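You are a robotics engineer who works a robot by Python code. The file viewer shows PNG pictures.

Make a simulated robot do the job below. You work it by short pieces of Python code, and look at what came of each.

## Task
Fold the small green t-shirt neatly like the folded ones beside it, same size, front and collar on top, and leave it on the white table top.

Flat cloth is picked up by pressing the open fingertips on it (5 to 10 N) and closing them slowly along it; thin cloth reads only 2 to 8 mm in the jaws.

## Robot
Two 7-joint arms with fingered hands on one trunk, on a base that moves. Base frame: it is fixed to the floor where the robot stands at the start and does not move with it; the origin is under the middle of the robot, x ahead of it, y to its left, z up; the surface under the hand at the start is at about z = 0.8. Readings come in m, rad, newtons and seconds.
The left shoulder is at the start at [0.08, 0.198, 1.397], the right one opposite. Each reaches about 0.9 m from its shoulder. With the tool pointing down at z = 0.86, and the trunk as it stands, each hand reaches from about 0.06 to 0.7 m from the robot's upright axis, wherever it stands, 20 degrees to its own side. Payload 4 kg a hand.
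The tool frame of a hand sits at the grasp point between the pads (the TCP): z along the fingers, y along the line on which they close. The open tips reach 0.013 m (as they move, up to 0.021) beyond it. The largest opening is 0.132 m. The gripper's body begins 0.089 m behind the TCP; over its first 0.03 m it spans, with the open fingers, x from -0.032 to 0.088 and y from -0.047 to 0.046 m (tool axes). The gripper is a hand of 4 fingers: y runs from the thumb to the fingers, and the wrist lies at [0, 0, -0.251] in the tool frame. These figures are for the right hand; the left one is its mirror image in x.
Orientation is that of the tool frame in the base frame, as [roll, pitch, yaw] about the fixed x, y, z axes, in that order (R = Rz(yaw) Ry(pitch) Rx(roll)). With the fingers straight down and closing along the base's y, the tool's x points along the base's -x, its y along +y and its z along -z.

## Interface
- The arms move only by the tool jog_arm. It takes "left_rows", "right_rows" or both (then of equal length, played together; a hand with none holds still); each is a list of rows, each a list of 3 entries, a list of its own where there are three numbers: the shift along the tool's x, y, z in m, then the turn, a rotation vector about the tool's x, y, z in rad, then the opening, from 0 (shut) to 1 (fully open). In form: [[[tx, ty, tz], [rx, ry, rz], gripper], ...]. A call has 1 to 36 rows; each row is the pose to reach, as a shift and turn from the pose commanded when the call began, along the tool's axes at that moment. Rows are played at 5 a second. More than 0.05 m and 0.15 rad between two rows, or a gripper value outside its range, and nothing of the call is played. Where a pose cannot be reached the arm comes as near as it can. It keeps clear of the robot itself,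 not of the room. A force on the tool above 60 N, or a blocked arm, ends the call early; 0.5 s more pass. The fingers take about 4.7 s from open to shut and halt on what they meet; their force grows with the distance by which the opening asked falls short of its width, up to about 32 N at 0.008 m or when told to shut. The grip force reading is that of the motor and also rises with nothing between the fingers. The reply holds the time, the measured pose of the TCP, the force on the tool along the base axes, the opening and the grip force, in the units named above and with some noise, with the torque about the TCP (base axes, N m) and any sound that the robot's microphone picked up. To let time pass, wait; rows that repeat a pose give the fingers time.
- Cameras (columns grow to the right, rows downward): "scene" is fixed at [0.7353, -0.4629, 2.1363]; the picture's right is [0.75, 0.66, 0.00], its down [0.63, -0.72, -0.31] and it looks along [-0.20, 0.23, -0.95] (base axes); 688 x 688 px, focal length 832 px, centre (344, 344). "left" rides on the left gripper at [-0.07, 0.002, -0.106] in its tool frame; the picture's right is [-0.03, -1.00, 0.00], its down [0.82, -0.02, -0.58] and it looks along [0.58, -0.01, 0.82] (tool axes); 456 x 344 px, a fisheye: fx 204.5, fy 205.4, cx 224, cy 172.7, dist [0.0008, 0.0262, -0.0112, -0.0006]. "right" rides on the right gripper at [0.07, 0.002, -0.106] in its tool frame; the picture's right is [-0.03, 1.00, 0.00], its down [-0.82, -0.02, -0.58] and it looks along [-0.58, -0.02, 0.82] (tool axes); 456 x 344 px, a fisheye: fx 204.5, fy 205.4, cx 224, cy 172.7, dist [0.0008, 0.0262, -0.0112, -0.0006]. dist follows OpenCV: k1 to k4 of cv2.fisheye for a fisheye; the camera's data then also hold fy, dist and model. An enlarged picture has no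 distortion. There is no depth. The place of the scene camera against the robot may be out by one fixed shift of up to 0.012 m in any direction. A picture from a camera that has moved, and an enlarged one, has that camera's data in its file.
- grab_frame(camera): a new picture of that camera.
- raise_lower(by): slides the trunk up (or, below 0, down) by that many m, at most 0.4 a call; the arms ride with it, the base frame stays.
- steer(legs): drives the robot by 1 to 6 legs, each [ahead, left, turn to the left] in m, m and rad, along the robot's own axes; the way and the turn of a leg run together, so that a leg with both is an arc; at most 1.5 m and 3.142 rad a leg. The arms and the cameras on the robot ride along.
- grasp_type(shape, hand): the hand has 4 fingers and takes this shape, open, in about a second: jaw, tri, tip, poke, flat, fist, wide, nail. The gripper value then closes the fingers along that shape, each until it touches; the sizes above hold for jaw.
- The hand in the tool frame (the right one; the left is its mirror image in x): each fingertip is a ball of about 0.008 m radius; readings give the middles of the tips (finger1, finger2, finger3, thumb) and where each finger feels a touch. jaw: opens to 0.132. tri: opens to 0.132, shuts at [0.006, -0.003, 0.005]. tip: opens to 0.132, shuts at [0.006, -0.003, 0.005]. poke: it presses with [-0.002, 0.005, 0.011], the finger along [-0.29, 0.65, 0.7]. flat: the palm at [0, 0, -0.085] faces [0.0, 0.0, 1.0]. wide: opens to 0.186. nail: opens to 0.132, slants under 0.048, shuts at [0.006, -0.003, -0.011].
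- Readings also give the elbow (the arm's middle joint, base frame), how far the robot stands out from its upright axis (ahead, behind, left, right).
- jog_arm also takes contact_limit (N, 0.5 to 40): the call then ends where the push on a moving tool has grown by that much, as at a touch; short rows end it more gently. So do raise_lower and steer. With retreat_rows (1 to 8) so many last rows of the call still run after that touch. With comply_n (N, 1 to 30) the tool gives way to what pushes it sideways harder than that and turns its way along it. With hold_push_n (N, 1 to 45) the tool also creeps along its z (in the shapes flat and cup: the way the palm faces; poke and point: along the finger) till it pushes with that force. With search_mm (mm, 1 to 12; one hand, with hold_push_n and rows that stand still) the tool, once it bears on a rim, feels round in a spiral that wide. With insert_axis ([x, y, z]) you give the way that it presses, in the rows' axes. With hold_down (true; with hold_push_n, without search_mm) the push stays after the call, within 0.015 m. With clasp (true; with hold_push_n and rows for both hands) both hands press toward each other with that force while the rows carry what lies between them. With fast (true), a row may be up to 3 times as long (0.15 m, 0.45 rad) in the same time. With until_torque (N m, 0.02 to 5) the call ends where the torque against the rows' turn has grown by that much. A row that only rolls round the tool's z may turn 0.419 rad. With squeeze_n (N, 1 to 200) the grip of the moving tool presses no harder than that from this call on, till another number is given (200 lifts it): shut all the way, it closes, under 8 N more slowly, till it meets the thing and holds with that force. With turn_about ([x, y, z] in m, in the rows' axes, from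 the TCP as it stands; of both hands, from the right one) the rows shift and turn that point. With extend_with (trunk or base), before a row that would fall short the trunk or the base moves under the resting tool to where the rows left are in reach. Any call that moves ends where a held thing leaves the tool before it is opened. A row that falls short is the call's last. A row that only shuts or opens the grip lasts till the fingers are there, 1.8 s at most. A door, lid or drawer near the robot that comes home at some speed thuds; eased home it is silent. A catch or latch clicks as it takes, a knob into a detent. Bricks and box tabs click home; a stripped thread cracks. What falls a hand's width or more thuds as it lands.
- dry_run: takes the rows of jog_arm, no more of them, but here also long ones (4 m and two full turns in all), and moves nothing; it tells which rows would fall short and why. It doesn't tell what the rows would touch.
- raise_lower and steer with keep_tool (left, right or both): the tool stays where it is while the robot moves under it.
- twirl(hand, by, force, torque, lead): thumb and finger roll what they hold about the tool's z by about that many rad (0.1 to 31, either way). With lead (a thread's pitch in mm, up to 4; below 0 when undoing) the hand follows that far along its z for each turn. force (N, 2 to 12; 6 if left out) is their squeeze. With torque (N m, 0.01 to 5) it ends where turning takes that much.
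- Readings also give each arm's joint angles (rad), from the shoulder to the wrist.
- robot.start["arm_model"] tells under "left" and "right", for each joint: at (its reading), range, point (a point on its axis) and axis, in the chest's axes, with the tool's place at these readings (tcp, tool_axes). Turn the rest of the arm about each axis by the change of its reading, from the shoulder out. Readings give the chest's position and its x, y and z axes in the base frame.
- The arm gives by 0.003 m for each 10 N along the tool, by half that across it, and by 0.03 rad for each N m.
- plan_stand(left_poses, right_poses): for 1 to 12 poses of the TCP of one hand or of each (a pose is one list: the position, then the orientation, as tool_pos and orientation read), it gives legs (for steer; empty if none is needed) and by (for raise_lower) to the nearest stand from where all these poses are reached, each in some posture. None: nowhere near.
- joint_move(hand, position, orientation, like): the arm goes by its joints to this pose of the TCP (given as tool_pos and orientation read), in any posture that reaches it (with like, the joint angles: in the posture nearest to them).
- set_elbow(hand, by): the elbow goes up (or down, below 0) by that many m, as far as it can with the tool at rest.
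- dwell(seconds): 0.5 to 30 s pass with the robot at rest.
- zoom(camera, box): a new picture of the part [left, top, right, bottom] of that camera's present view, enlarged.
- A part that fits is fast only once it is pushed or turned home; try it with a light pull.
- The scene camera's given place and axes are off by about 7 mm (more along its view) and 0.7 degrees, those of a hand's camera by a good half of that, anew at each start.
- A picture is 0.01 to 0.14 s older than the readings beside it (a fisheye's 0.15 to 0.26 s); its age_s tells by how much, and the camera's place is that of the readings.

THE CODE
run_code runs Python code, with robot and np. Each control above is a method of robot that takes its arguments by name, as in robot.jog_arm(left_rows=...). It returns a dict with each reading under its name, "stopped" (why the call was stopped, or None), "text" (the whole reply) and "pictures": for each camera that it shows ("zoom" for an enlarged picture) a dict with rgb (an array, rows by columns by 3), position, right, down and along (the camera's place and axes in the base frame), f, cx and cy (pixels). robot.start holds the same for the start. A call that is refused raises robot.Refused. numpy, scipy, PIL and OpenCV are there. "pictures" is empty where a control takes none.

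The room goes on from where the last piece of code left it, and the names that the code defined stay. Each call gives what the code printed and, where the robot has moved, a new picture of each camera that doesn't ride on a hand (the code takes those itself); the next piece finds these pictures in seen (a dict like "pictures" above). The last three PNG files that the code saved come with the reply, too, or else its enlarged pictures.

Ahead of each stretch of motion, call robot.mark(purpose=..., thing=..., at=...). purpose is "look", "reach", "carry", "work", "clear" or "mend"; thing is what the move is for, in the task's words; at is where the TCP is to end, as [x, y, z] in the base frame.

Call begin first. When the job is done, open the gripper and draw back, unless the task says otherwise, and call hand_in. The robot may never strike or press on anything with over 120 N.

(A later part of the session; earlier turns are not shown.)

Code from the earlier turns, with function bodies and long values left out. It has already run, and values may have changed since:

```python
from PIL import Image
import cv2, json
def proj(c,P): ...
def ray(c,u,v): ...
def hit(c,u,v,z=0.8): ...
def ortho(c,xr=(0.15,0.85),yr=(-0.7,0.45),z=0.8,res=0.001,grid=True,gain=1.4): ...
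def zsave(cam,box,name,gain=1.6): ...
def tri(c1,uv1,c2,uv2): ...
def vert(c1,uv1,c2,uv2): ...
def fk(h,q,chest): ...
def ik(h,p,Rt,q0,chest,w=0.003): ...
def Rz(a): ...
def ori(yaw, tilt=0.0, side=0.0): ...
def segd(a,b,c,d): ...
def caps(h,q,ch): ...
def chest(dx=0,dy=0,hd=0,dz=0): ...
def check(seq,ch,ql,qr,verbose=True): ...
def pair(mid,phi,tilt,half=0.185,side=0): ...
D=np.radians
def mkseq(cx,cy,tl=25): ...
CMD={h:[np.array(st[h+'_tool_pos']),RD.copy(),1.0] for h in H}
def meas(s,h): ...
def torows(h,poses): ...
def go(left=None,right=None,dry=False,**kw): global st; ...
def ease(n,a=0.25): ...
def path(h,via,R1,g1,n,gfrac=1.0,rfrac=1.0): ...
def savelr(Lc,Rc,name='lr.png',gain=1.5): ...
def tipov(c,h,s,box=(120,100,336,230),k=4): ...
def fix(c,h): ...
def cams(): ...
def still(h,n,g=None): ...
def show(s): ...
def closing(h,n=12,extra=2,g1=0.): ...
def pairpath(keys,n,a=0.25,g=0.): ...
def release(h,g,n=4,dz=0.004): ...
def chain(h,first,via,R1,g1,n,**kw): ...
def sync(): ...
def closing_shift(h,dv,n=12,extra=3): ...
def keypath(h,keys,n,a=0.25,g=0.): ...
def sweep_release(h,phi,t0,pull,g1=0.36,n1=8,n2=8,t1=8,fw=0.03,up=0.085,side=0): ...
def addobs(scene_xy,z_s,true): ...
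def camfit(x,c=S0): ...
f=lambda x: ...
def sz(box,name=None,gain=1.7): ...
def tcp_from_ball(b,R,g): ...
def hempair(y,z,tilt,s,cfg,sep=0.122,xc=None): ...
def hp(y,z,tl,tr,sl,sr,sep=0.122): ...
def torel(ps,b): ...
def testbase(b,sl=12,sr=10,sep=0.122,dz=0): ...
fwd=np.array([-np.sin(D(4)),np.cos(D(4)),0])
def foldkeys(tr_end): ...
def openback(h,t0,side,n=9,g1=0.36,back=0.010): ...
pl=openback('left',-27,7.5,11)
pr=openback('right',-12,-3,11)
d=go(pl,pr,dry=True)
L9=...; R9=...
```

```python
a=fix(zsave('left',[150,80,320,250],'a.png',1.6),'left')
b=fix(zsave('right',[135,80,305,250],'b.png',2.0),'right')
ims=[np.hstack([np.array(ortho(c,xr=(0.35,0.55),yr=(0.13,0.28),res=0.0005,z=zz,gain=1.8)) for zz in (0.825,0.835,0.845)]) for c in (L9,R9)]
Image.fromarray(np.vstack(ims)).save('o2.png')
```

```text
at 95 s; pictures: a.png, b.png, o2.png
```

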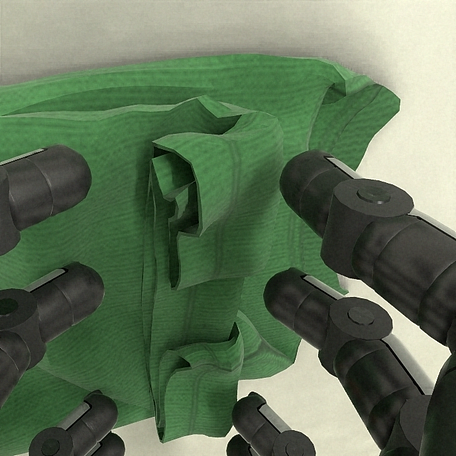

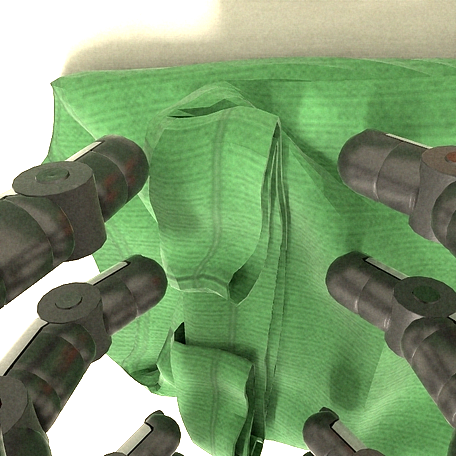

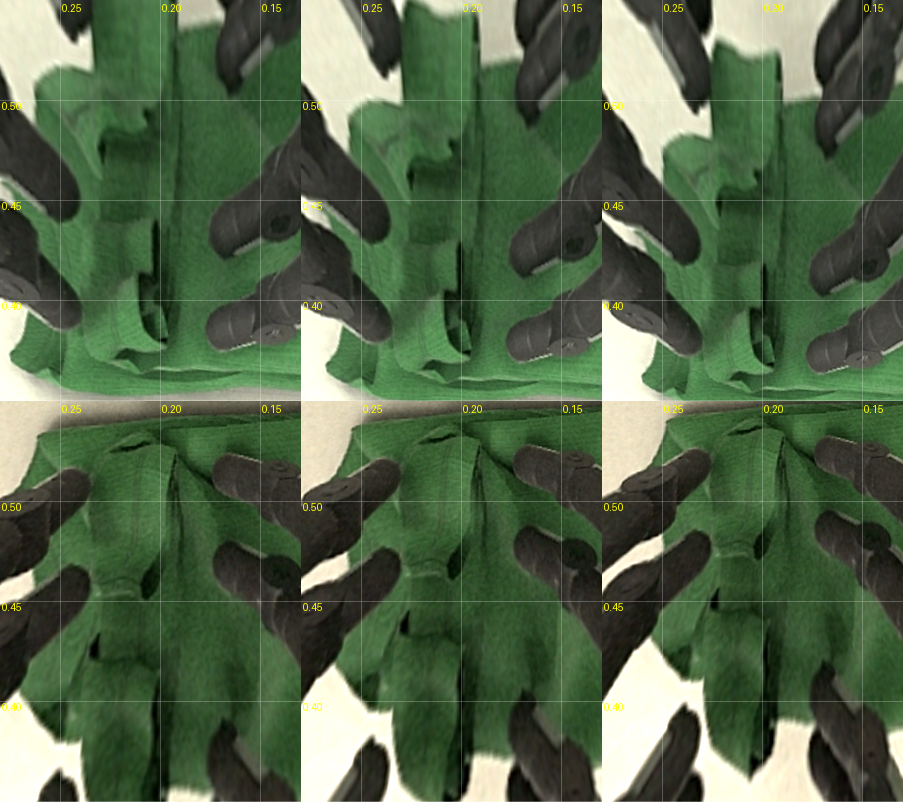

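```python
for n,u1,u2 in [('near flap edge corner',(173,289),(252,361)),('near flap fold end',(242,275),(178,344)),('far flap edge corner',(165,351),(240,303)),('far flap fold',(237,325),(180,282))]:
    print(n,tri(a,u1,b,u2))
# plane sweep on the hem half's surface
def gray(c,zz,xr,yr): 
    im=np.array(ortho(c,xr=xr,yr=yr,res=0.0004,z=zz,grid=False,gain=1.0)).astype(np.float32)[...,1]
    return cv2.GaussianBlur(im,(0,0),1.0)/cv2.GaussianBlur(im,(0,0),10)
for xr,yr in (((0.43,0.47),(0.183,0.20)),((0.42,0.47),(0.2,0.228))):
    sc=[(np.corrcoef(gray(a,zz,xr,yr).ravel(),gray(b,zz,xr,yr).ravel())[0,1].round(2),round(zz,3)) for zz in np.arange(0.812,0.852,0.002)]
    print([(float(u),float(v)) for u,v in sc])
```

```text
near flap edge corner (array([0.4295, 0.1995, 0.8363]), np.float64(0.0021))
near flap fold end (array([0.4308, 0.2282, 0.8337]), np.float64(0.0027))
far flap edge corner (array([0.4635, 0.1992, 0.8385]), np.float64(0.0053))
far flap fold (array([0.4623, 0.2272, 0.8313]), np.float64(0.002))
[(-0.04, 0.812), (-0.07, 0.814), (-0.11, 0.816), (-0.13, 0.818), (-0.14, 0.82), (-0.13, 0.822), (-0.07, 0.824), (0.07, 0.826), (0.24, 0.828), (0.42, 0.83), (0.51, 0.832), (0.44, 0.834), (0.35, 0.836), (0.35, 0.838), (0.29, 0.84), (0.2, 0.842), (0.12, 0.844), (0.16, 0.846), (0.15, 0.848), (-0.08, 0.85)]
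[(0.0, 0.812), (-0.09, 0.814), (-0.09, 0.816), (-0.12, 0.818), (-0.12, 0.82), (-0.07, 0.822), (-0.05, 0.824), (-0.07, 0.826), (-0.01, 0.828), (0.04, 0.83), (0.03, 0.832), (0.07, 0.834), (0.03, 0.836), (0.04, 0.838), (0.1, 0.84), (0.08, 0.842), (0.18, 0.844), (0.29, 0.846), (0.05, 0.848), (-0.02, 0.85)]
at 95 s; pictures: none, as the robot has not moved
```

```python
sync()
def hem_sweep(h,side0,side1,x):
    p,R,g0=CMD[h]; ball0=p+(0.008+g0*0.066)*R[:,1]+0.005*R[:,2]   # trailing (-y) tips
    K=np.array([[ball0[1],ball0[2],12,side0,g0],[0.168,0.839,16,side1,0.44],[0.178,0.8325,18,side1,0.5],[0.205,0.833,18,side1,0.5],[0.232,0.843,18,side1,0.5],[0.255,0.839,18,side1,0.5],[0.277,0.832,18,side1,0.5],[0.29,0.85,18,side1,0.5],[0.285,0.90,18,side1,0.5]])
    tt=np.array([0,3,5,8.5,11.5,14,16.5,19,23.])
    from scipy.interpolate import PchipInterpolator
    cs=PchipInterpolator(tt,K); out=[]
    for t in np.arange(1,24):
        y,z,tl,sd,g=cs(t); Rr=ori(D(180),D(tl),D(sd))
        out.append((np.array([ball0[0]+(x-ball0[0])*min(1,t/4),y,z])-(0.008+g*0.066)*Rr[:,1]-0.005*Rr[:,2],Rr,float(g)))
    return out
pl=hem_sweep('left',7.5,5,0.392); pr=hem_sweep('right',-3,-2,0.505)
print(pl[0][0],pl[5][0],pl[16][0],pr[-1][0])
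d=go(pl,pr,dry=True)
if 'every row is in reach' in d['text']:
    robot.mark(purpose='work',thing='small green t-shirt: brush the hem flat',at=pr[16][0].tolist())
    go(pl,pr)
    L9,R9=cams(); savelr(L9,R9); z=sz([360,130,540,310],'a.png')
    i1=ortho(L9,xr=(0.32,0.58),yr=(0.02,0.33),res=0.0005,z=0.82); i2=ortho(R9,xr=(0.32,0.58),yr=(0.02,0.33),res=0.0005,z=0.82)
    Image.fromarray(np.hstack([np.array(i1),np.array(i2)])).save('o2.png')
```

```text
[0.39126934 0.19976421 0.85681484] [0.39156422 0.22214477 0.84994875] [0.39156422 0.317898   0.85056274] [0.5051745  0.32244917 0.91742208]
right hand would fall short: row 16, 17, 18 (row 16: joint 5 at its end (1 is at the shoulder); short by 0.006 m and 0.0 rad; another posture of the arm reaches the last pose; with extend_with the robot looks for a place from which the rows are in reach)
left fingertips at the last pose, as now bent (base frame): [[0.374, 0.295, 0.901], [0.41, 0.294, 0.904], [0.41, 0.354, 0.924], [0.373, 0.354, 0.921]]
right fingertips at the last pose, as now bent (base frame): [[0.523, 0.294, 0.903], [0.487, 0.293, 0.904], [0.487, 0.352, 0.923], [0.523, 0.354, 0.922]]
at 95 s; pictures: scene
```

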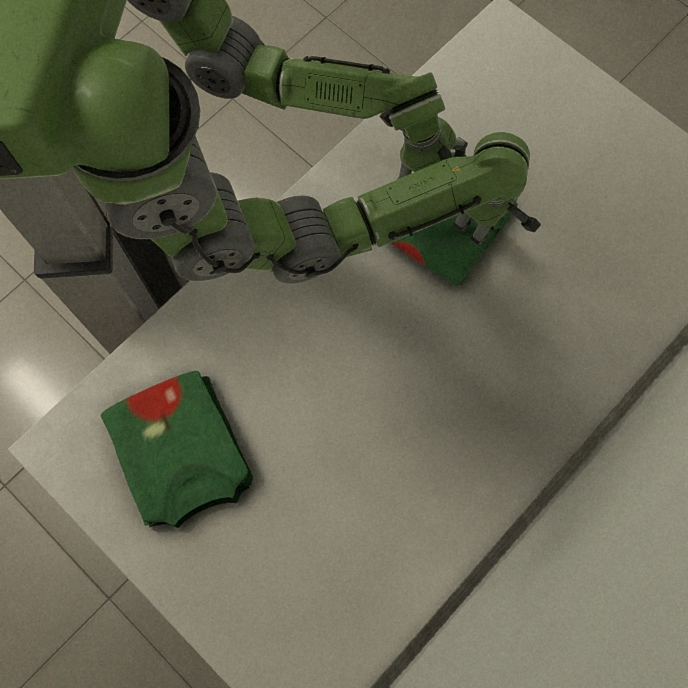

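```python
from scipy.interpolate import PchipInterpolator
def hem_sweep(h,side0,side1,x,te=(16,13,11),ye=0.275):
    p,R,g0=CMD[h]; ball0=p+(0.008+g0*0.066)*R[:,1]+0.005*R[:,2]
    K=np.array([[ball0[1],ball0[2],12,side0,g0],[0.168,0.839,16,side1,0.44],[0.178,0.8325,18,side1,0.5],[0.205,0.833,18,side1,0.5],[0.232,0.843,te[0],side1,0.5],[0.255,0.839,te[1],side1,0.5],[ye,0.833,te[2],side1,0.5],[ye+0.008,0.85,te[2],side1,0.5],[ye-0.005,0.90,te[2],side1,0.5]])
    tt=np.array([0,3,5,8.5,11.5,14,16.5,19,23.]); cs=PchipInterpolator(tt,K); out=[]
    for t in np.arange(1,24):
        y,z,tl,sd,g=cs(t); Rr=ori(D(180),D(tl),D(sd))
        out.append((np.array([ball0[0]+(x-ball0[0])*min(1,t/4),y,z])-(0.008+g*0.066)*Rr[:,1]-0.005*Rr[:,2],Rr,float(g)))
    return out
pl=hem_sweep('left',7.5,5,0.392)
for te,sd,ye in (((16,14,13),-2,0.275),((16,15,15),-3,0.27),((17,16,16),0,0.27),((15,13,13),0,0.266)):
    pr=hem_sweep('right',-3,sd,0.505,te,ye); print(te,sd,ye); d=go(pl,pr,dry=True)
    if 'every row is in reach' in d['text']: break
if 'every row is in reach' in d['text']:
    robot.mark(purpose='work',thing='small green t-shirt: brush the hem flat',at=pr[16][0].tolist())
    go(pl,pr)
    L9,R9=cams(); savelr(L9,R9); z=sz([360,130,540,310],'a.png')
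    i1=ortho(L9,xr=(0.32,0.58),yr=(0.02,0.33),res=0.0005,z=0.82); i2=ortho(R9,xr=(0.32,0.58),yr=(0.02,0.33),res=0.0005,z=0.82)
    Image.fromarray(np.hstack([np.array(i1),np.array(i2)])).save('o2.png')
```

```text
(16, 14, 13) -2 0.275
every row is in reach
left fingertips at the last pose, as now bent (base frame): [[0.374, 0.28, 0.9], [0.41, 0.28, 0.903], [0.41, 0.342, 0.915], [0.373, 0.341, 0.912]]
right fingertips at the last pose, as now bent (base frame): [[0.523, 0.279, 0.902], [0.487, 0.279, 0.903], [0.487, 0.339, 0.917], [0.523, 0.34, 0.916]]
t 100.7 stopped None chest [0.1112, -0.1713, 1.3903]
left [0.3911 0.3096 0.9123] dcmd [-0.5  0.3 -0.4] drot [ 0.005 -0.001 -0.004] F [0.8, 1.0, 2.1] gap 0.0651 gf 0.1 
   tips [[-0.0183, 0.0404, 0.0054], [0.0182, 0.0413, 0.0053], [0.018, -0.0398, 0.0043], [-0.0185, -0.0409, 0.0052]] 
   q [-0.175, 0.066, 0.374, 1.487, 2.278, 2.159, 0.171]
right [0.5053 0.3079 0.9142] dcmd [ 0.1 -0.9  0.1] drot [0.002 0.003 0.001] F [-1.1, 2.0, 0.4] gap 0.066 gf 0.0 
   tips [[0.0175, 0.0412, 0.0047], [-0.0187, 0.0414, 0.005], [-0.0181, -0.0409, 0.0054], [0.0186, -0.0406, 0.0053]] 
   q [-0.4, 0.581, 0.25, 0.846, 2.707, 1.784, -0.948]
at 101 s; pictures: scene, lr.png, a.png, o2.png
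```

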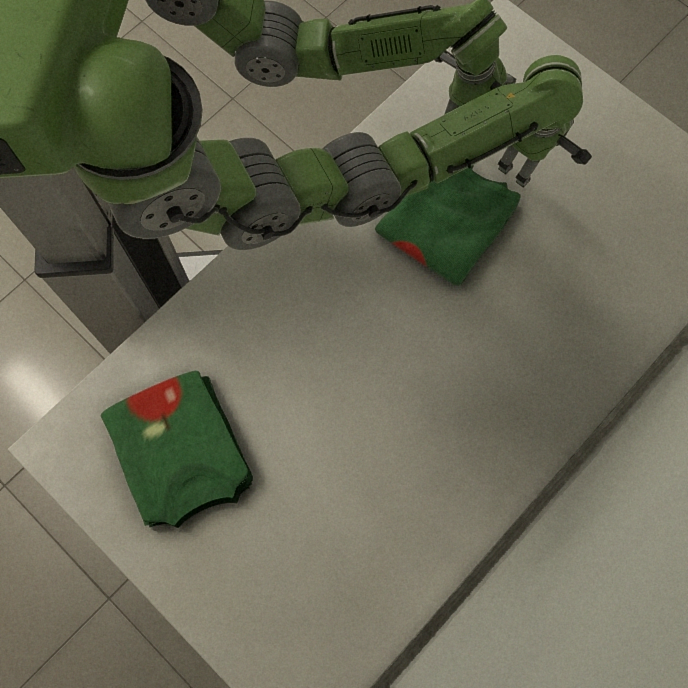

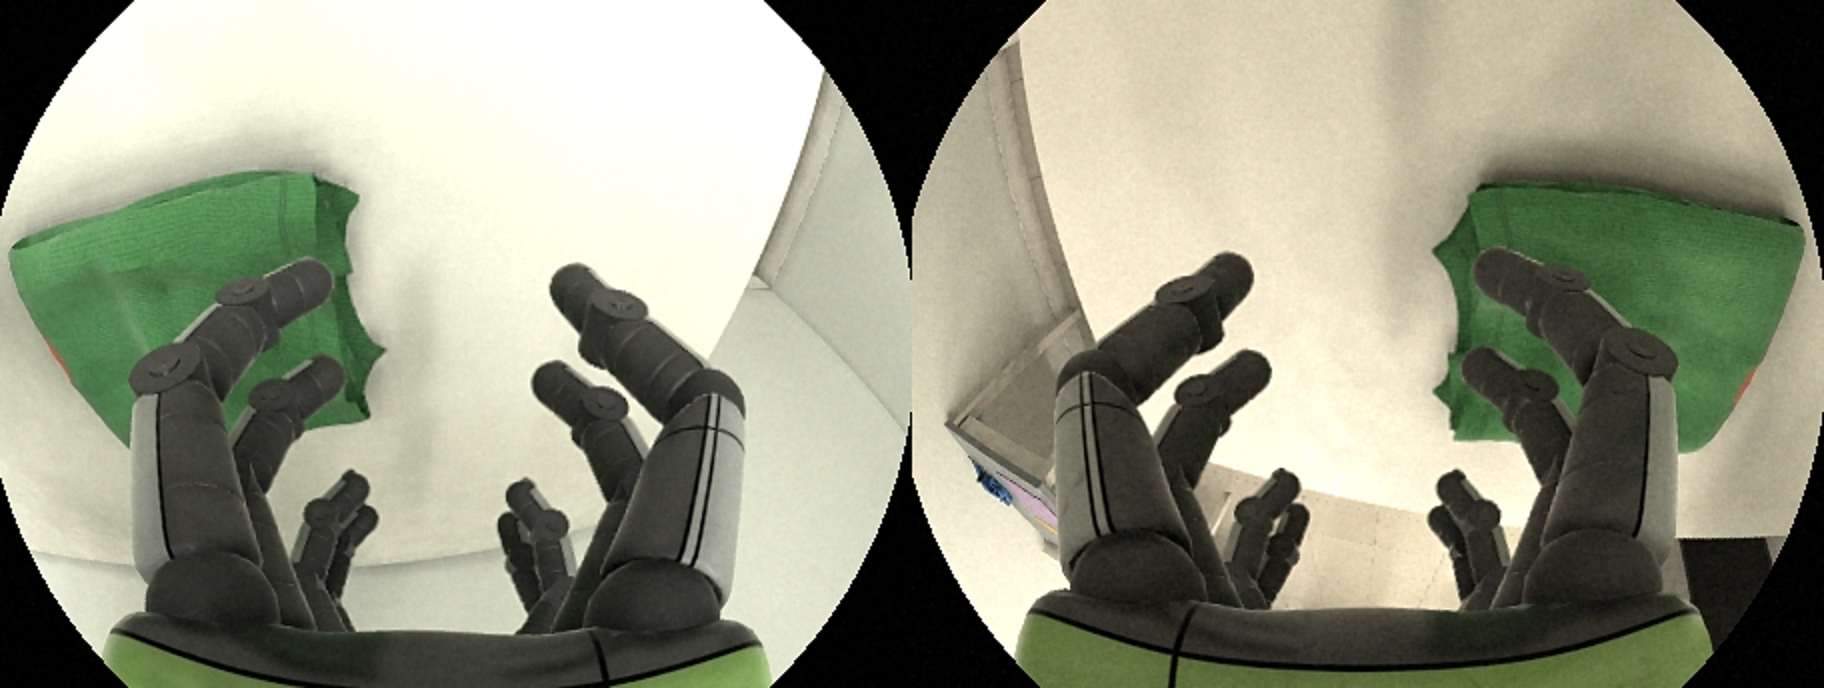

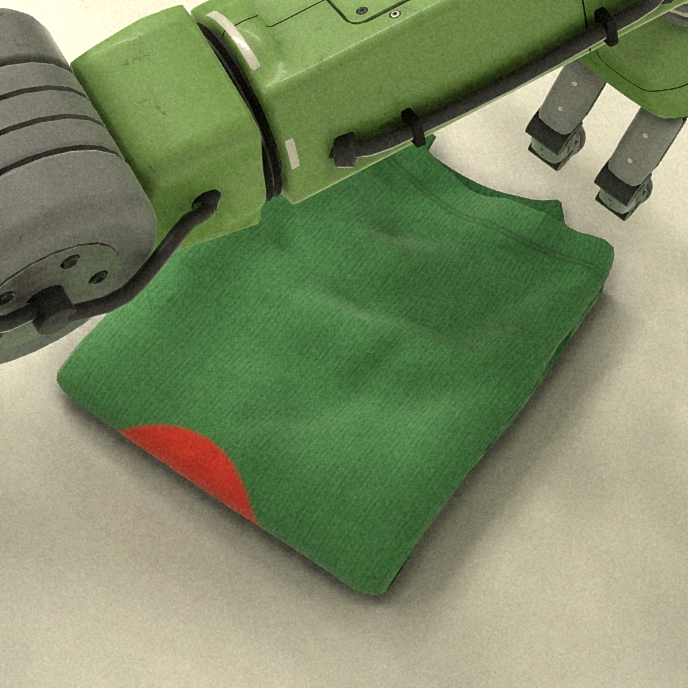

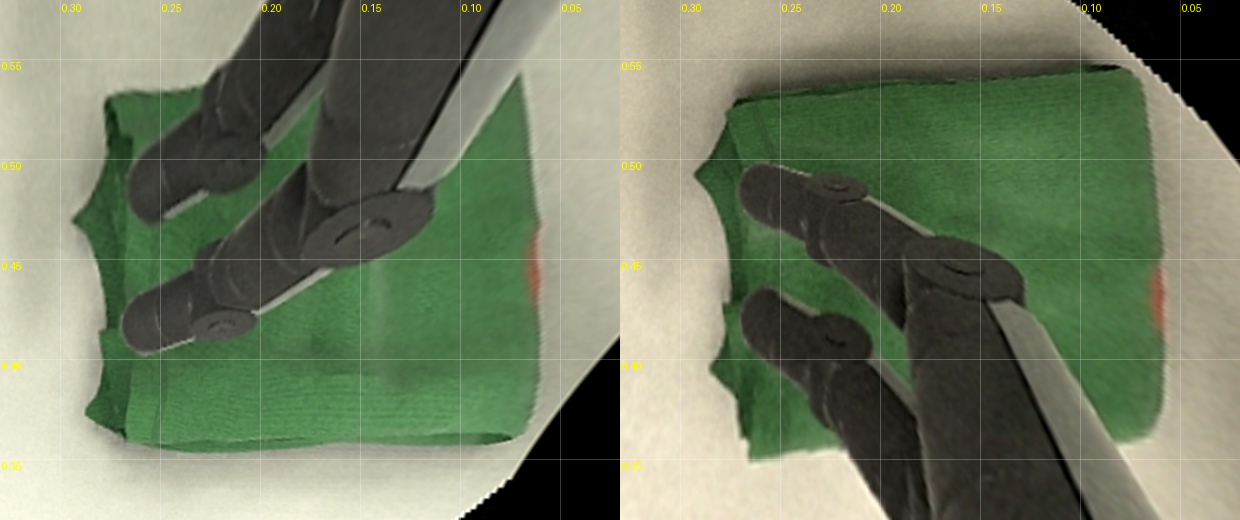

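```python
sync()
ortho(z,xr=(0.32,0.58),yr=(0.02,0.33),res=0.0004,z=0.815).save('o1.png')
def flipkeys(xl,yl,xr_,yr_,sl,sr,tl_end=28,tr_end=22,dx=0.02,z0=0.817):
    # dy, z, tilt
    K=[(0,z0,14,0),(-0.012,0.88,12,0.1),(-0.06,0.975,2,0.45),(-0.13,1.04,-10,0.9),(-0.16,1.052,-15,1),(-0.14,1.03,-17,1),(-0.08,0.985,-20,1),(0.0,0.91,-23,1),(0.06,0.852,-26,1),(0.082,0.832,-28,1)]
    KL=[[xl+dx*k,yl+dy,z,182,t*(tl_end/28 if t<0 else 1),sl] for dy,z,t,k in K]
    KR=[[xr_+dx*k,yr_+dy,z,182,t*(tr_end/28 if t<0 else 1),-sr] for dy,z,t,k in K]
    return KL,KR
def kp(K): return [(np.array(k[:3]),ori(*[D(v) for v in k[3:]]),0.25) for k in K]
for sl,sr,dx,tr in ((3,2,0,20),(5,3,0,20),(7,4,0,20),(7,4,-0.02,20)):
    KL,KR=flipkeys(0.399,0.086,0.511,0.090,sl,sr,28,tr,dx)
    pre=lambda K,s:[[K[0][0],K[0][1]-0.016,0.865,182,8,s],[K[0][0],K[0][1]-0.016,0.815,182,8,s]]
    s=robot.dry_run(left_rows=torows('left',kp(pre(KL,sl)+KL)),right_rows=torows('right',kp(pre(KR,-sr)+KR)))
    print(sl,sr,dx,tr,' / '.join(t for t in s['text'].split('\n') if 'fingertips' not in t))
```

```text
3 2 0 20 right hand would fall short: row 6, 7, 8 (row 6: joint 3, 6 at its end (1 is at the shoulder); short by 0.018 m and 0.035 rad; another posture of the arm reaches the last pose; with extend_with the robot looks for a place from which the rows are in reach)
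5 3 0 20 right hand would fall short: row 6, 7, 8, 9 (row 6: joint 3, 6 at its end (1 is at the shoulder); short by 0.021 m and 0.035 rad; another posture of the arm reaches the last pose; with extend_with the robot looks for a place from which the rows are in reach)
7 4 0 20 right hand would fall short: row 6, 7, 8, 9 (row 6: joint 3, 6 at its end (1 is at the shoulder); short by 0.023 m and 0.035 rad; another posture of the arm reaches the last pose; with extend_with the robot looks for a place from which the rows are in reach)
7 4 -0.02 20 right hand would fall short: row 6, 7, 8, 9 (row 6: joint 3, 6 at its end (1 is at the shoulder); short by 0.025 m and 0.035 rad; another posture of the arm reaches the last pose; with extend_with the robot looks for a place from which the rows are in reach)
at 101 s; pictures: scene, o1.png
```

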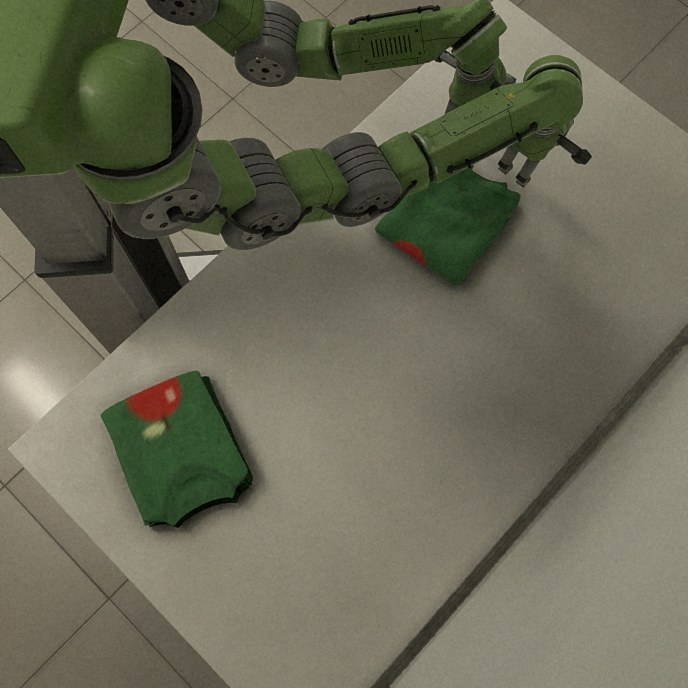

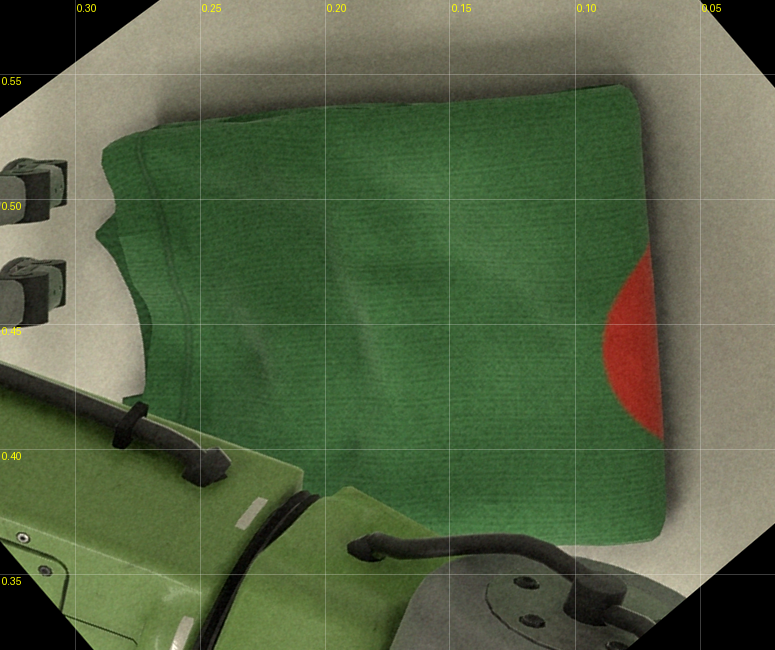

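```python
def flipkeys(pl_,pr_,sl,sr,ttop,trend,yoff=0.0,dx=0.0,ztop=1.05):
    # dy, z, left tilt, right tilt, k
    K=[(0,None,14,14,0),(-0.012,0.88,12,13,0.1),(-0.055+0.3*yoff,0.975,4,0.5*(13+ttop),0.45),(-0.125+0.9*yoff,ztop-0.012,-6,ttop+1,0.9),(-0.155+yoff,ztop,-11,ttop,1),
       (-0.135+yoff,ztop-0.022,-14,ttop-2,1),(-0.075+yoff,0.985,-19,0.7*ttop-0.3*trend,1),(0.005+yoff,0.91,-24,0.3*ttop-0.7*trend,1),(0.063+yoff,0.853,-27,-0.93*trend,1),(0.085+yoff,0.834,-28,-trend,1)]
    KL=[[pl_[0]+dx*k,pl_[1]+dy,z or pl_[2],183.5,t,sl] for dy,z,t,t2,k in K]
    KR=[[pr_[0]+dx*k,pr_[1]+dy,z or pr_[2],183.5,t2,-sr] for dy,z,t,t2,k in K]
    return KL,KR
for sl,sr,ttop,tr,yoff,dx in ((3,1,0,22,0,0),(3,1,8,22,0,0),(3,1,0,20,0.02,0),(3,1,6,20,0.02,0.01),(3,1,-5,18,0.03,0.02)):
    KL,KR=flipkeys([0.399,0.087,0.817],[0.511,0.0935,0.817],sl,sr,ttop,tr,yoff,dx)
    pre=lambda K,s:[[K[0][0],K[0][1]-0.014,0.865,183.5,8,s],[K[0][0],K[0][1]-0.014,0.815,183.5,8,s]]
    s=robot.dry_run(left_rows=torows('left',kp(pre(KL,sl)+KL)),right_rows=torows('right',kp(pre(KR,-sr)+KR)))
    print(sl,sr,ttop,tr,yoff,dx,' / '.join(t for t in s['text'].split('\n') if 'fingertips' not in t))
```

```text
3 1 0 22 0 0 right hand would fall short: row 12 (row 12: the arm is stretched; short by 0.005 m and 0.0 rad; the last pose is in reach with the trunk moved by -0.15 m; with extend_with the robot looks for a place from which the rows are in reach)
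3 1 8 22 0 0 right hand would fall short: row 7, 12 (row 7: the arm would meet the robot's body; short by 0.011 m and 0.0 rad; the last pose is in reach with the trunk moved by -0.15 m; with extend_with the robot looks for a place from which the rows are in reach)
3 1 0 20 0.02 0 right hand would fall short: row 12 (row 12: the arm is stretched; short by 0.014 m and 0.017 rad; the last pose is in reach with the trunk moved by -0.05 m; with extend_with the robot looks for a place from which the rows are in reach)
3 1 6 20 0.02 0.01 right hand would fall short: row 12 (row 12: the arm is stretched; short by 0.015 m and 0.017 rad; the last pose is in reach with the trunk moved by -0.05 m; with extend_with the robot looks for a place from which the rows are in reach)
3 1 -5 18 0.03 0.02 right hand would fall short: row 7, 12 (row 7: joint 3, 6 at its end (1 is at the shoulder); short by 0.021 m and 0.017 rad; the last pose is in reach with the trunk moved by -0.05 m; with extend_with the robot looks for a place from which the rows are in reach)
at 101 s; pictures: scene
```

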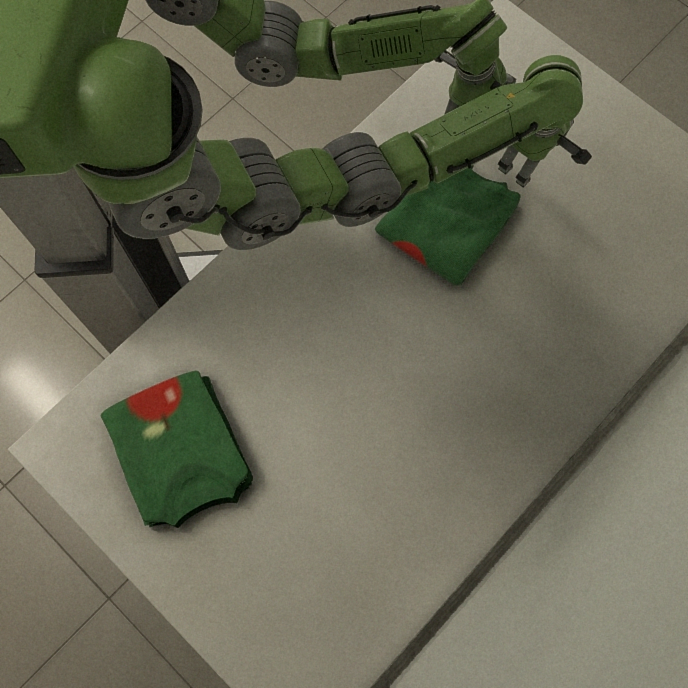

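```python
RL=ori(D(183.5),D(8),D(3)); RR=ori(D(183.5),D(8),D(-1.5))
pl=path('left',[[0.395,0.16,0.905],[0.399,0.073,0.862]],RL,0.25,11)
pr=path('right',[[0.508,0.165,0.905],[0.511,0.0795,0.862]],RR,0.25,11)
d=go(pl,pr,dry=True)
if 'every row is in reach' in d['text']:
    robot.mark(purpose='reach',thing='small green t-shirt: the folded edge, to turn the packet collar side up',at=[0.511,0.08,0.819])
    go(pl,pr)
    L9,R9=cams(); savelr(L9,R9)
    i1=ortho(L9,xr=(0.33,0.58),yr=(0.0,0.2),res=0.0004,z=0.815); i2=ortho(R9,xr=(0.33,0.58),yr=(0.0,0.2),res=0.0004,z=0.815)
    Image.fromarray(np.hstack([np.array(i1),np.array(i2)])).save('o2.png')
    z=sz([360,130,540,310],'a.png')
```

```text
every row is in reach
left fingertips at the last pose, as now bent (base frame): [[0.383, 0.033, 0.85], [0.419, 0.034, 0.852], [0.414, 0.114, 0.863], [0.377, 0.113, 0.861]]
right fingertips at the last pose, as now bent (base frame): [[0.532, 0.041, 0.851], [0.496, 0.039, 0.851], [0.491, 0.12, 0.863], [0.527, 0.122, 0.862]]
t 103.7 stopped None chest [0.111, -0.1733, 1.3903]
left [0.3987 0.0721 0.8615] dcmd [-0.3 -0.9 -0.5] drot [ 0.003 -0.    -0.009] F [1.3, 2.0, 2.2] gap 0.0336 gf 0.1 
   tips [[-0.0186, 0.0239, 0.0049], [0.0181, 0.0242, 0.0052], [0.018, -0.0238, 0.0052], [-0.0195, -0.0233, 0.0051]] 
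   q [-0.745, -0.093, 0.304, 1.62, 2.203, 2.224, 0.759]
right [0.5117 0.079  0.8619] dcmd [ 0.7 -0.5 -0.1] drot [0.003 0.    0.003] F [-0.4, 1.3, -0.4] gap 0.0336 gf 0.0 
   tips [[0.0171, 0.0244, 0.005], [-0.0184, 0.0244, 0.0047], [-0.0174, -0.0243, 0.0051], [0.0178, -0.0241, 0.0051]] 
   q [-0.171, -0.178, 0.541, 1.426, 2.543, 2.086, -1.374]
at 104 s; pictures: scene, lr.png, o2.png, a.png
```

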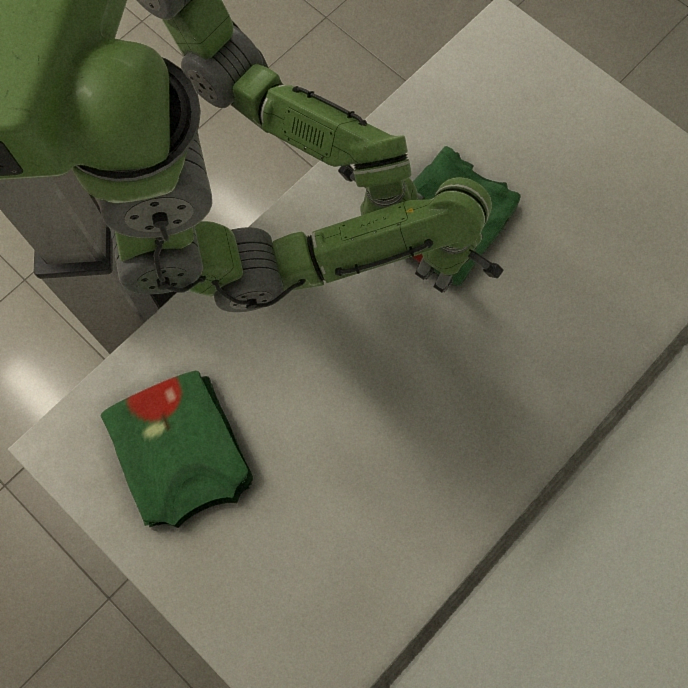

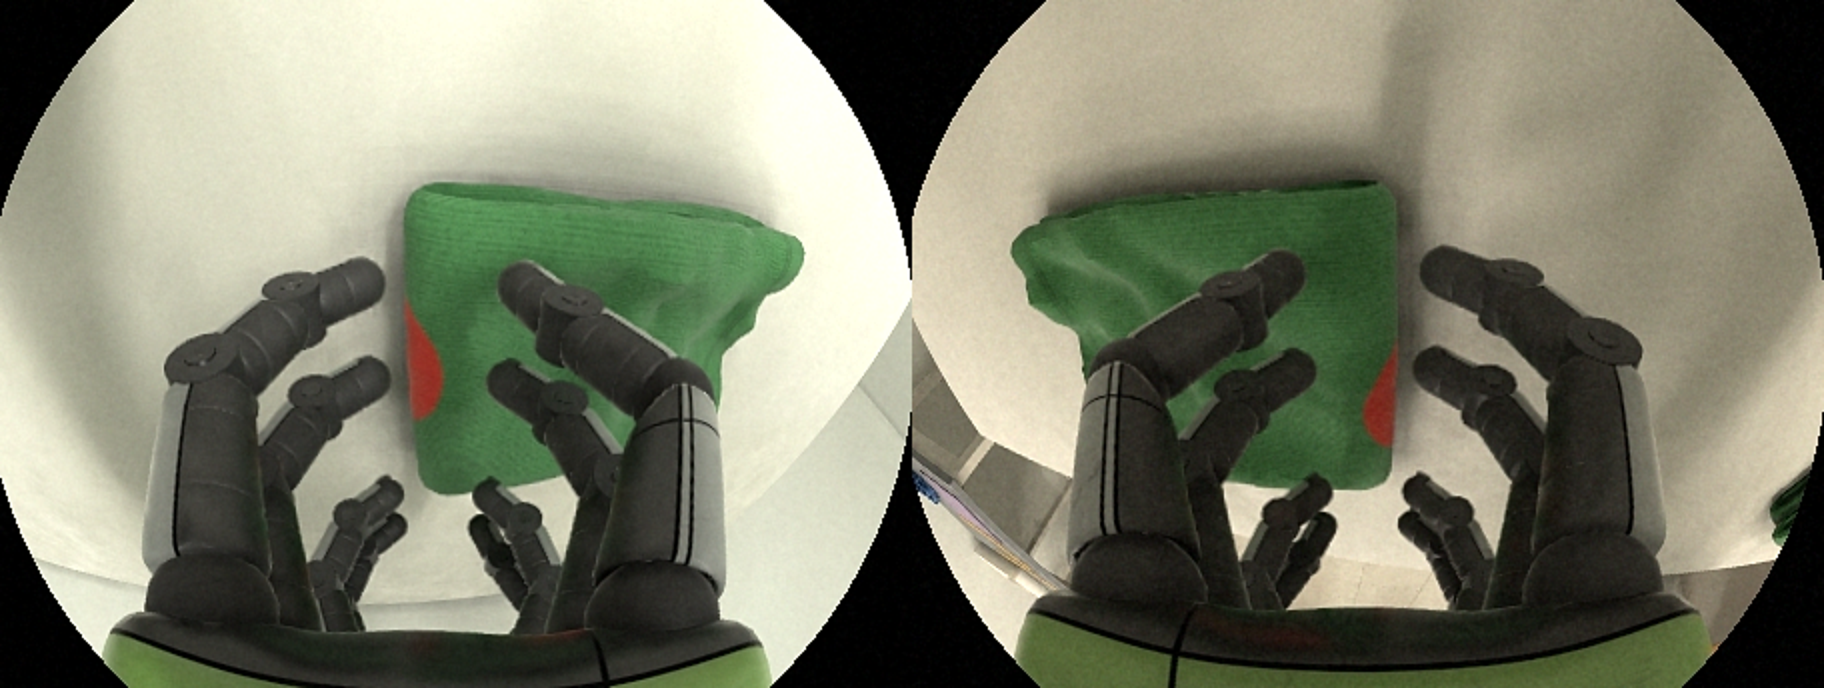

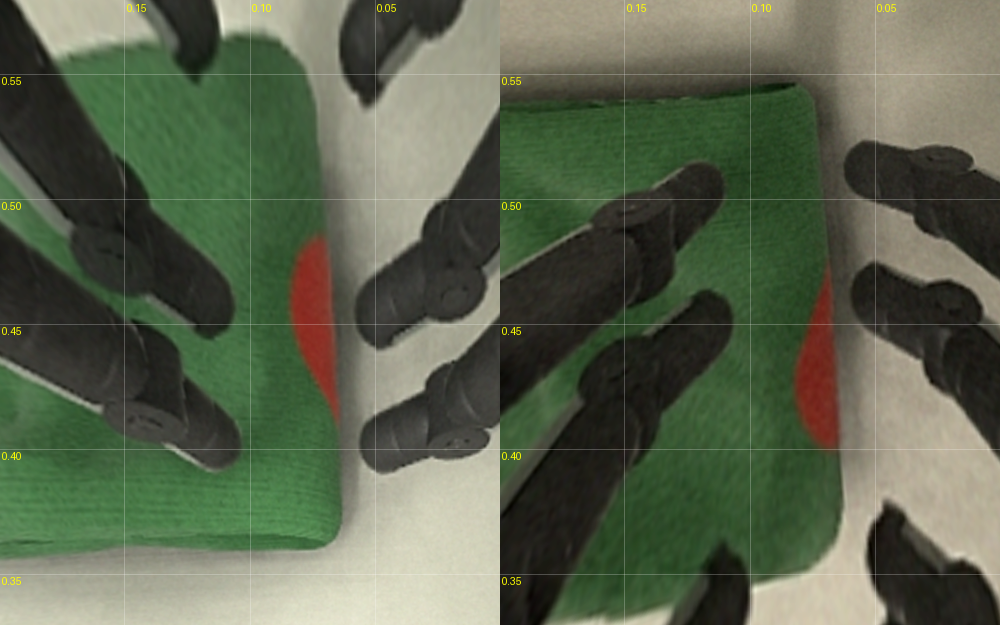

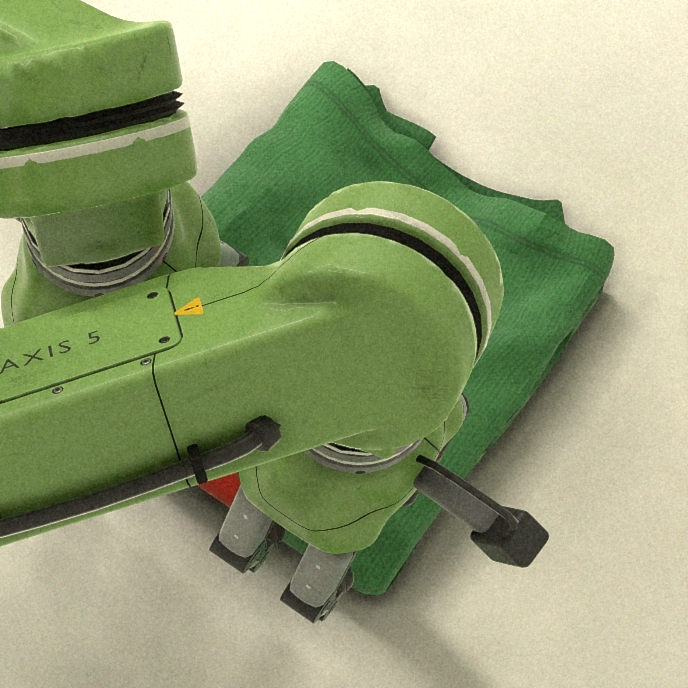

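```python
sync()
pl,pr=path('left',[[0.399,0.0715,0.8215]],RL,0.25,4),path('right',[[0.511,0.0785,0.8215]],RR,0.25,4)
d=go(pl,pr,dry=True)
if 'every row is in reach' in d['text']:
    go(pl,pr)
    go(still('left',7),still('right',7),hold_push_n=8)
    L9,R9=cams(); savelr(L9,R9)
```

```text
every row is in reach
left fingertips at the last pose, as now bent (base frame): [[0.382, 0.049, 0.812], [0.418, 0.051, 0.814], [0.416, 0.098, 0.821], [0.379, 0.096, 0.819]]
right fingertips at the last pose, as now bent (base frame): [[0.53, 0.056, 0.812], [0.494, 0.055, 0.814], [0.491, 0.102, 0.82], [0.527, 0.105, 0.819]]
t 105.7 stopped None chest [0.1107, -0.1733, 1.3903]
left [0.3991 0.0726 0.8216] dcmd [0.1 1.1 0.1] drot [0.002 0.001 0.   ] F [0.7, -0.5, 4.6] gap 0.0315 gf 0.2 
   tips [[-0.0186, 0.0239, 0.0049], [0.0181, 0.0242, 0.0052], [0.018, -0.0238, 0.0052], [-0.0181, -0.024, 0.0059]] 
   q [-0.745, -0.052, 0.216, 1.552, 2.311, 2.047, 0.887]
right [0.5107 0.079  0.8223] dcmd [-0.3  0.5  0.8] drot [0.005 0.    0.003] F [-0.6, 1.2, 1.2] gap 0.0338 gf 0.0 
   tips [[0.0171, 0.0244, 0.005], [-0.0184, 0.0244, 0.0047], [-0.0183, -0.0251, 0.0045], [0.0179, -0.0253, 0.0057]] 
   q [-0.173, -0.143, 0.45, 1.37, 2.63, 1.923, -1.299]
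t 107.7 stopped None chest [0.1101, -0.1744, 1.3903]
left [0.3991 0.073  0.8188] dcmd [ 0.1  1.5 -2.7] drot [0.003 0.003 0.   ] F [1.8, -1.0, 8.7] gap 0.0336 gf 0.1 
   tips [[-0.0186, 0.0239, 0.0049], [0.0181, 0.0242, 0.0052], [0.0179, -0.025, 0.0052], [-0.0187, -0.0242, 0.005]] 
   q [-0.742, -0.049, 0.209, 1.543, 2.318, 2.033, 0.894]
right [0.5102 0.0802 0.8183] dcmd [-0.8  1.7 -3.2] drot [ 0.011 -0.001  0.001] F [0.6, -0.6, 6.4] gap 0.0331 gf 0.0 
   tips [[0.0171, 0.0244, 0.005], [-0.0184, 0.0244, 0.0047], [-0.0176, -0.0238, 0.005], [0.0179, -0.0253, 0.0057]] 
   q [-0.175, -0.136, 0.438, 1.361, 2.644, 1.899, -1.285]
  * left_mean force : [2.21, -1.15, 6.11]
  * left_touch : [[-0.0231, 0.0228, 0.014], None, None, None]
  * right_mean force : [-0.05, 0.42, 5.34]
  * right_touch : [[0.0233, 0.0236, 0.0132], None, None, None]
at 108 s; pictures: scene, lr.png
```

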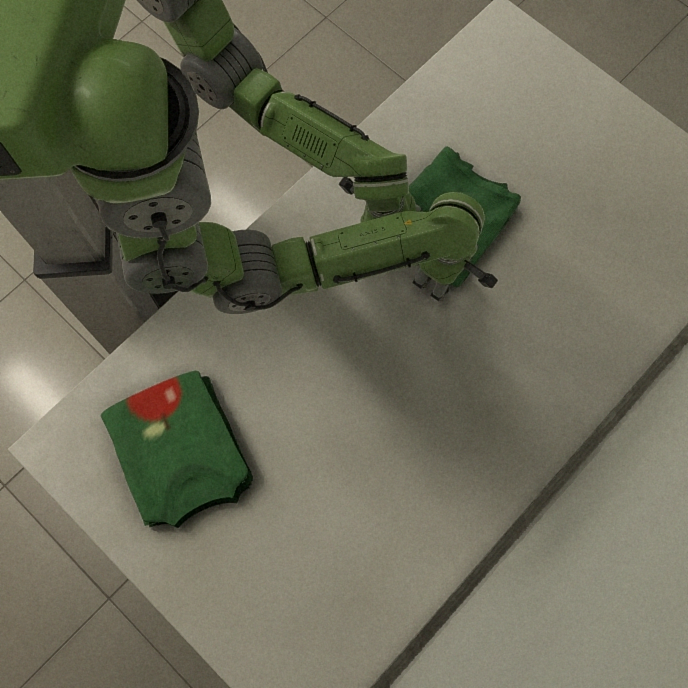

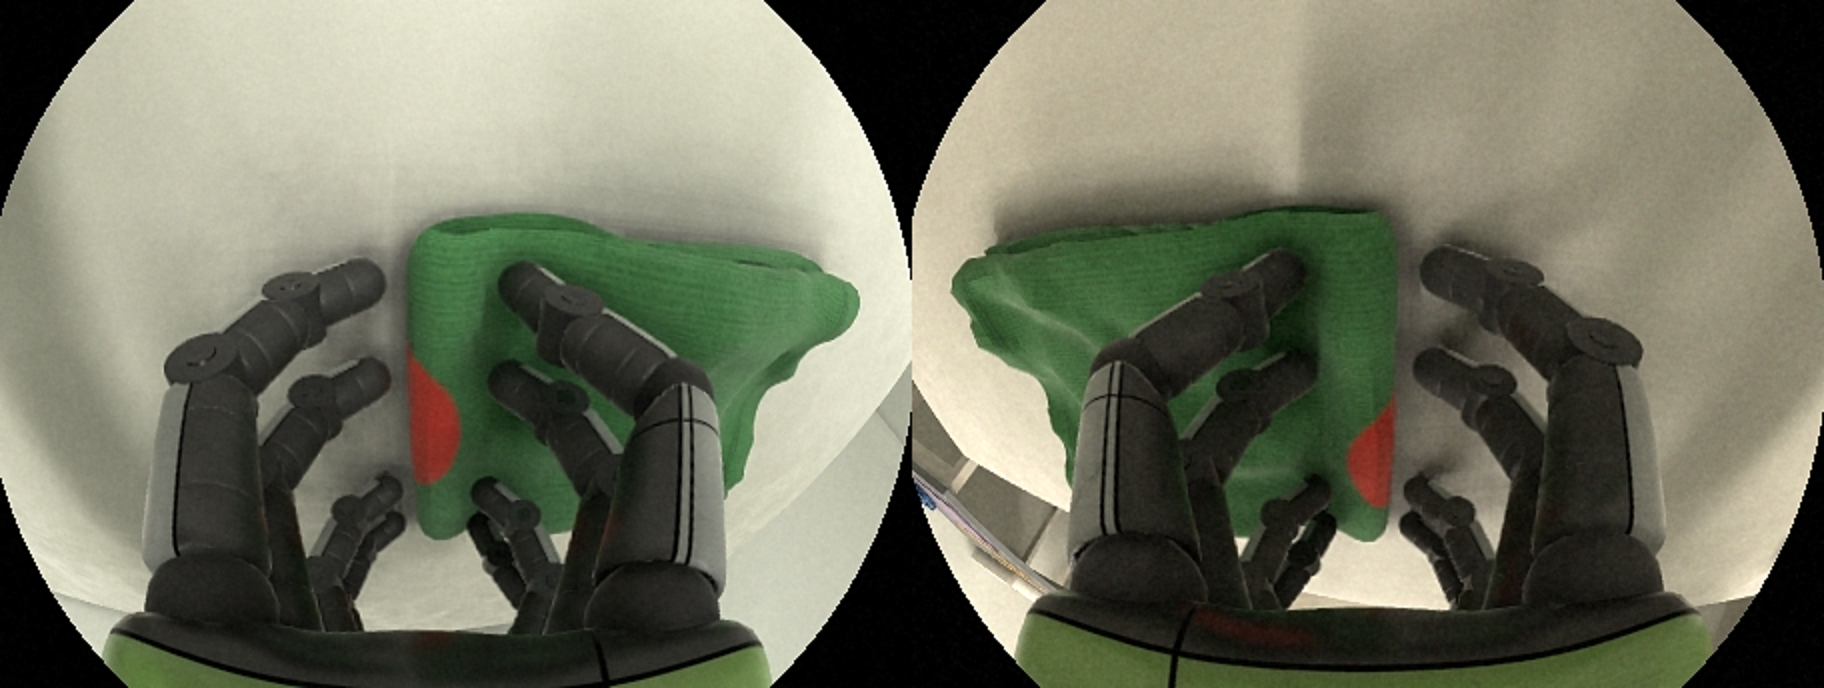

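```python
fwd=np.array([-np.sin(D(3.5)),np.cos(D(3.5)),0])
def close_spine(h,side,n=10,extra=3):
    p,R,g=CMD[h]; out=[]
    for i in range(n+extra):
        s=min(1,(i+1)/n); s2=min(1,(i+1)/8)
        out.append((p+fwd*0.014*s2,ori(D(183.5),D(8+6*s),D(side)),g*(1-s)))
    return out
pl,pr=close_spine('left',3),close_spine('right',-1.5)
d=go(pl,pr,dry=True)
if 'every row is in reach' in d['text']:
    go(pl,pr,hold_push_n=7)
    L9,R9=cams(); savelr(L9,R9)
    a=fix(zsave('left',[150,80,320,250],'a.png',1.6),'left'); b=fix(zsave('right',[135,80,305,250],'b.png',2.0),'right')
```

```text
every row is in reach
left fingertips at the last pose, as now bent (base frame): [[0.382, 0.064, 0.805], [0.418, 0.066, 0.807], [0.415, 0.114, 0.819], [0.378, 0.112, 0.817]]
right fingertips at the last pose, as now bent (base frame): [[0.529, 0.072, 0.804], [0.493, 0.071, 0.805], [0.49, 0.117, 0.817], [0.526, 0.121, 0.816]]
t 110.4 stopped None chest [0.1098, -0.1745, 1.3903]
left [0.3985 0.087  0.8179] dcmd [ 0.3  0.  -0.9] drot [ 0.003  0.002 -0.003] F [1.0, -0.2, 7.3] gap 0.0131 gf 32.4 
   tips [[-0.018, 0.007, 0.0019], [0.018, 0.0082, 0.0022], [0.0174, -0.0089, 0.0027], [-0.0194, -0.0094, 0.0031]] 
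   q [-0.773, -0.045, 0.204, 1.525, 2.224, 2.014, 0.922]
right [0.5096 0.094  0.817 ] dcmd [ 0.3 -0.2 -1.3] drot [ 0.003 -0.002 -0.002] F [-0.9, -0.9, 7.2] gap 0.0154 gf 31.5 
   tips [[0.018, 0.009, 0.0024], [-0.0176, 0.0083, 0.0016], [-0.0183, -0.009, 0.0023], [0.0186, -0.0108, 0.0024]] 
   q [-0.155, -0.147, 0.41, 1.391, 2.765, 1.782, -1.25]
  * left_mean force : [1.43, -0.13, 7.39]
  * right_mean force : [-0.98, -0.41, 6.8]
at 110 s; pictures: scene, lr.png, a.png, b.png
```

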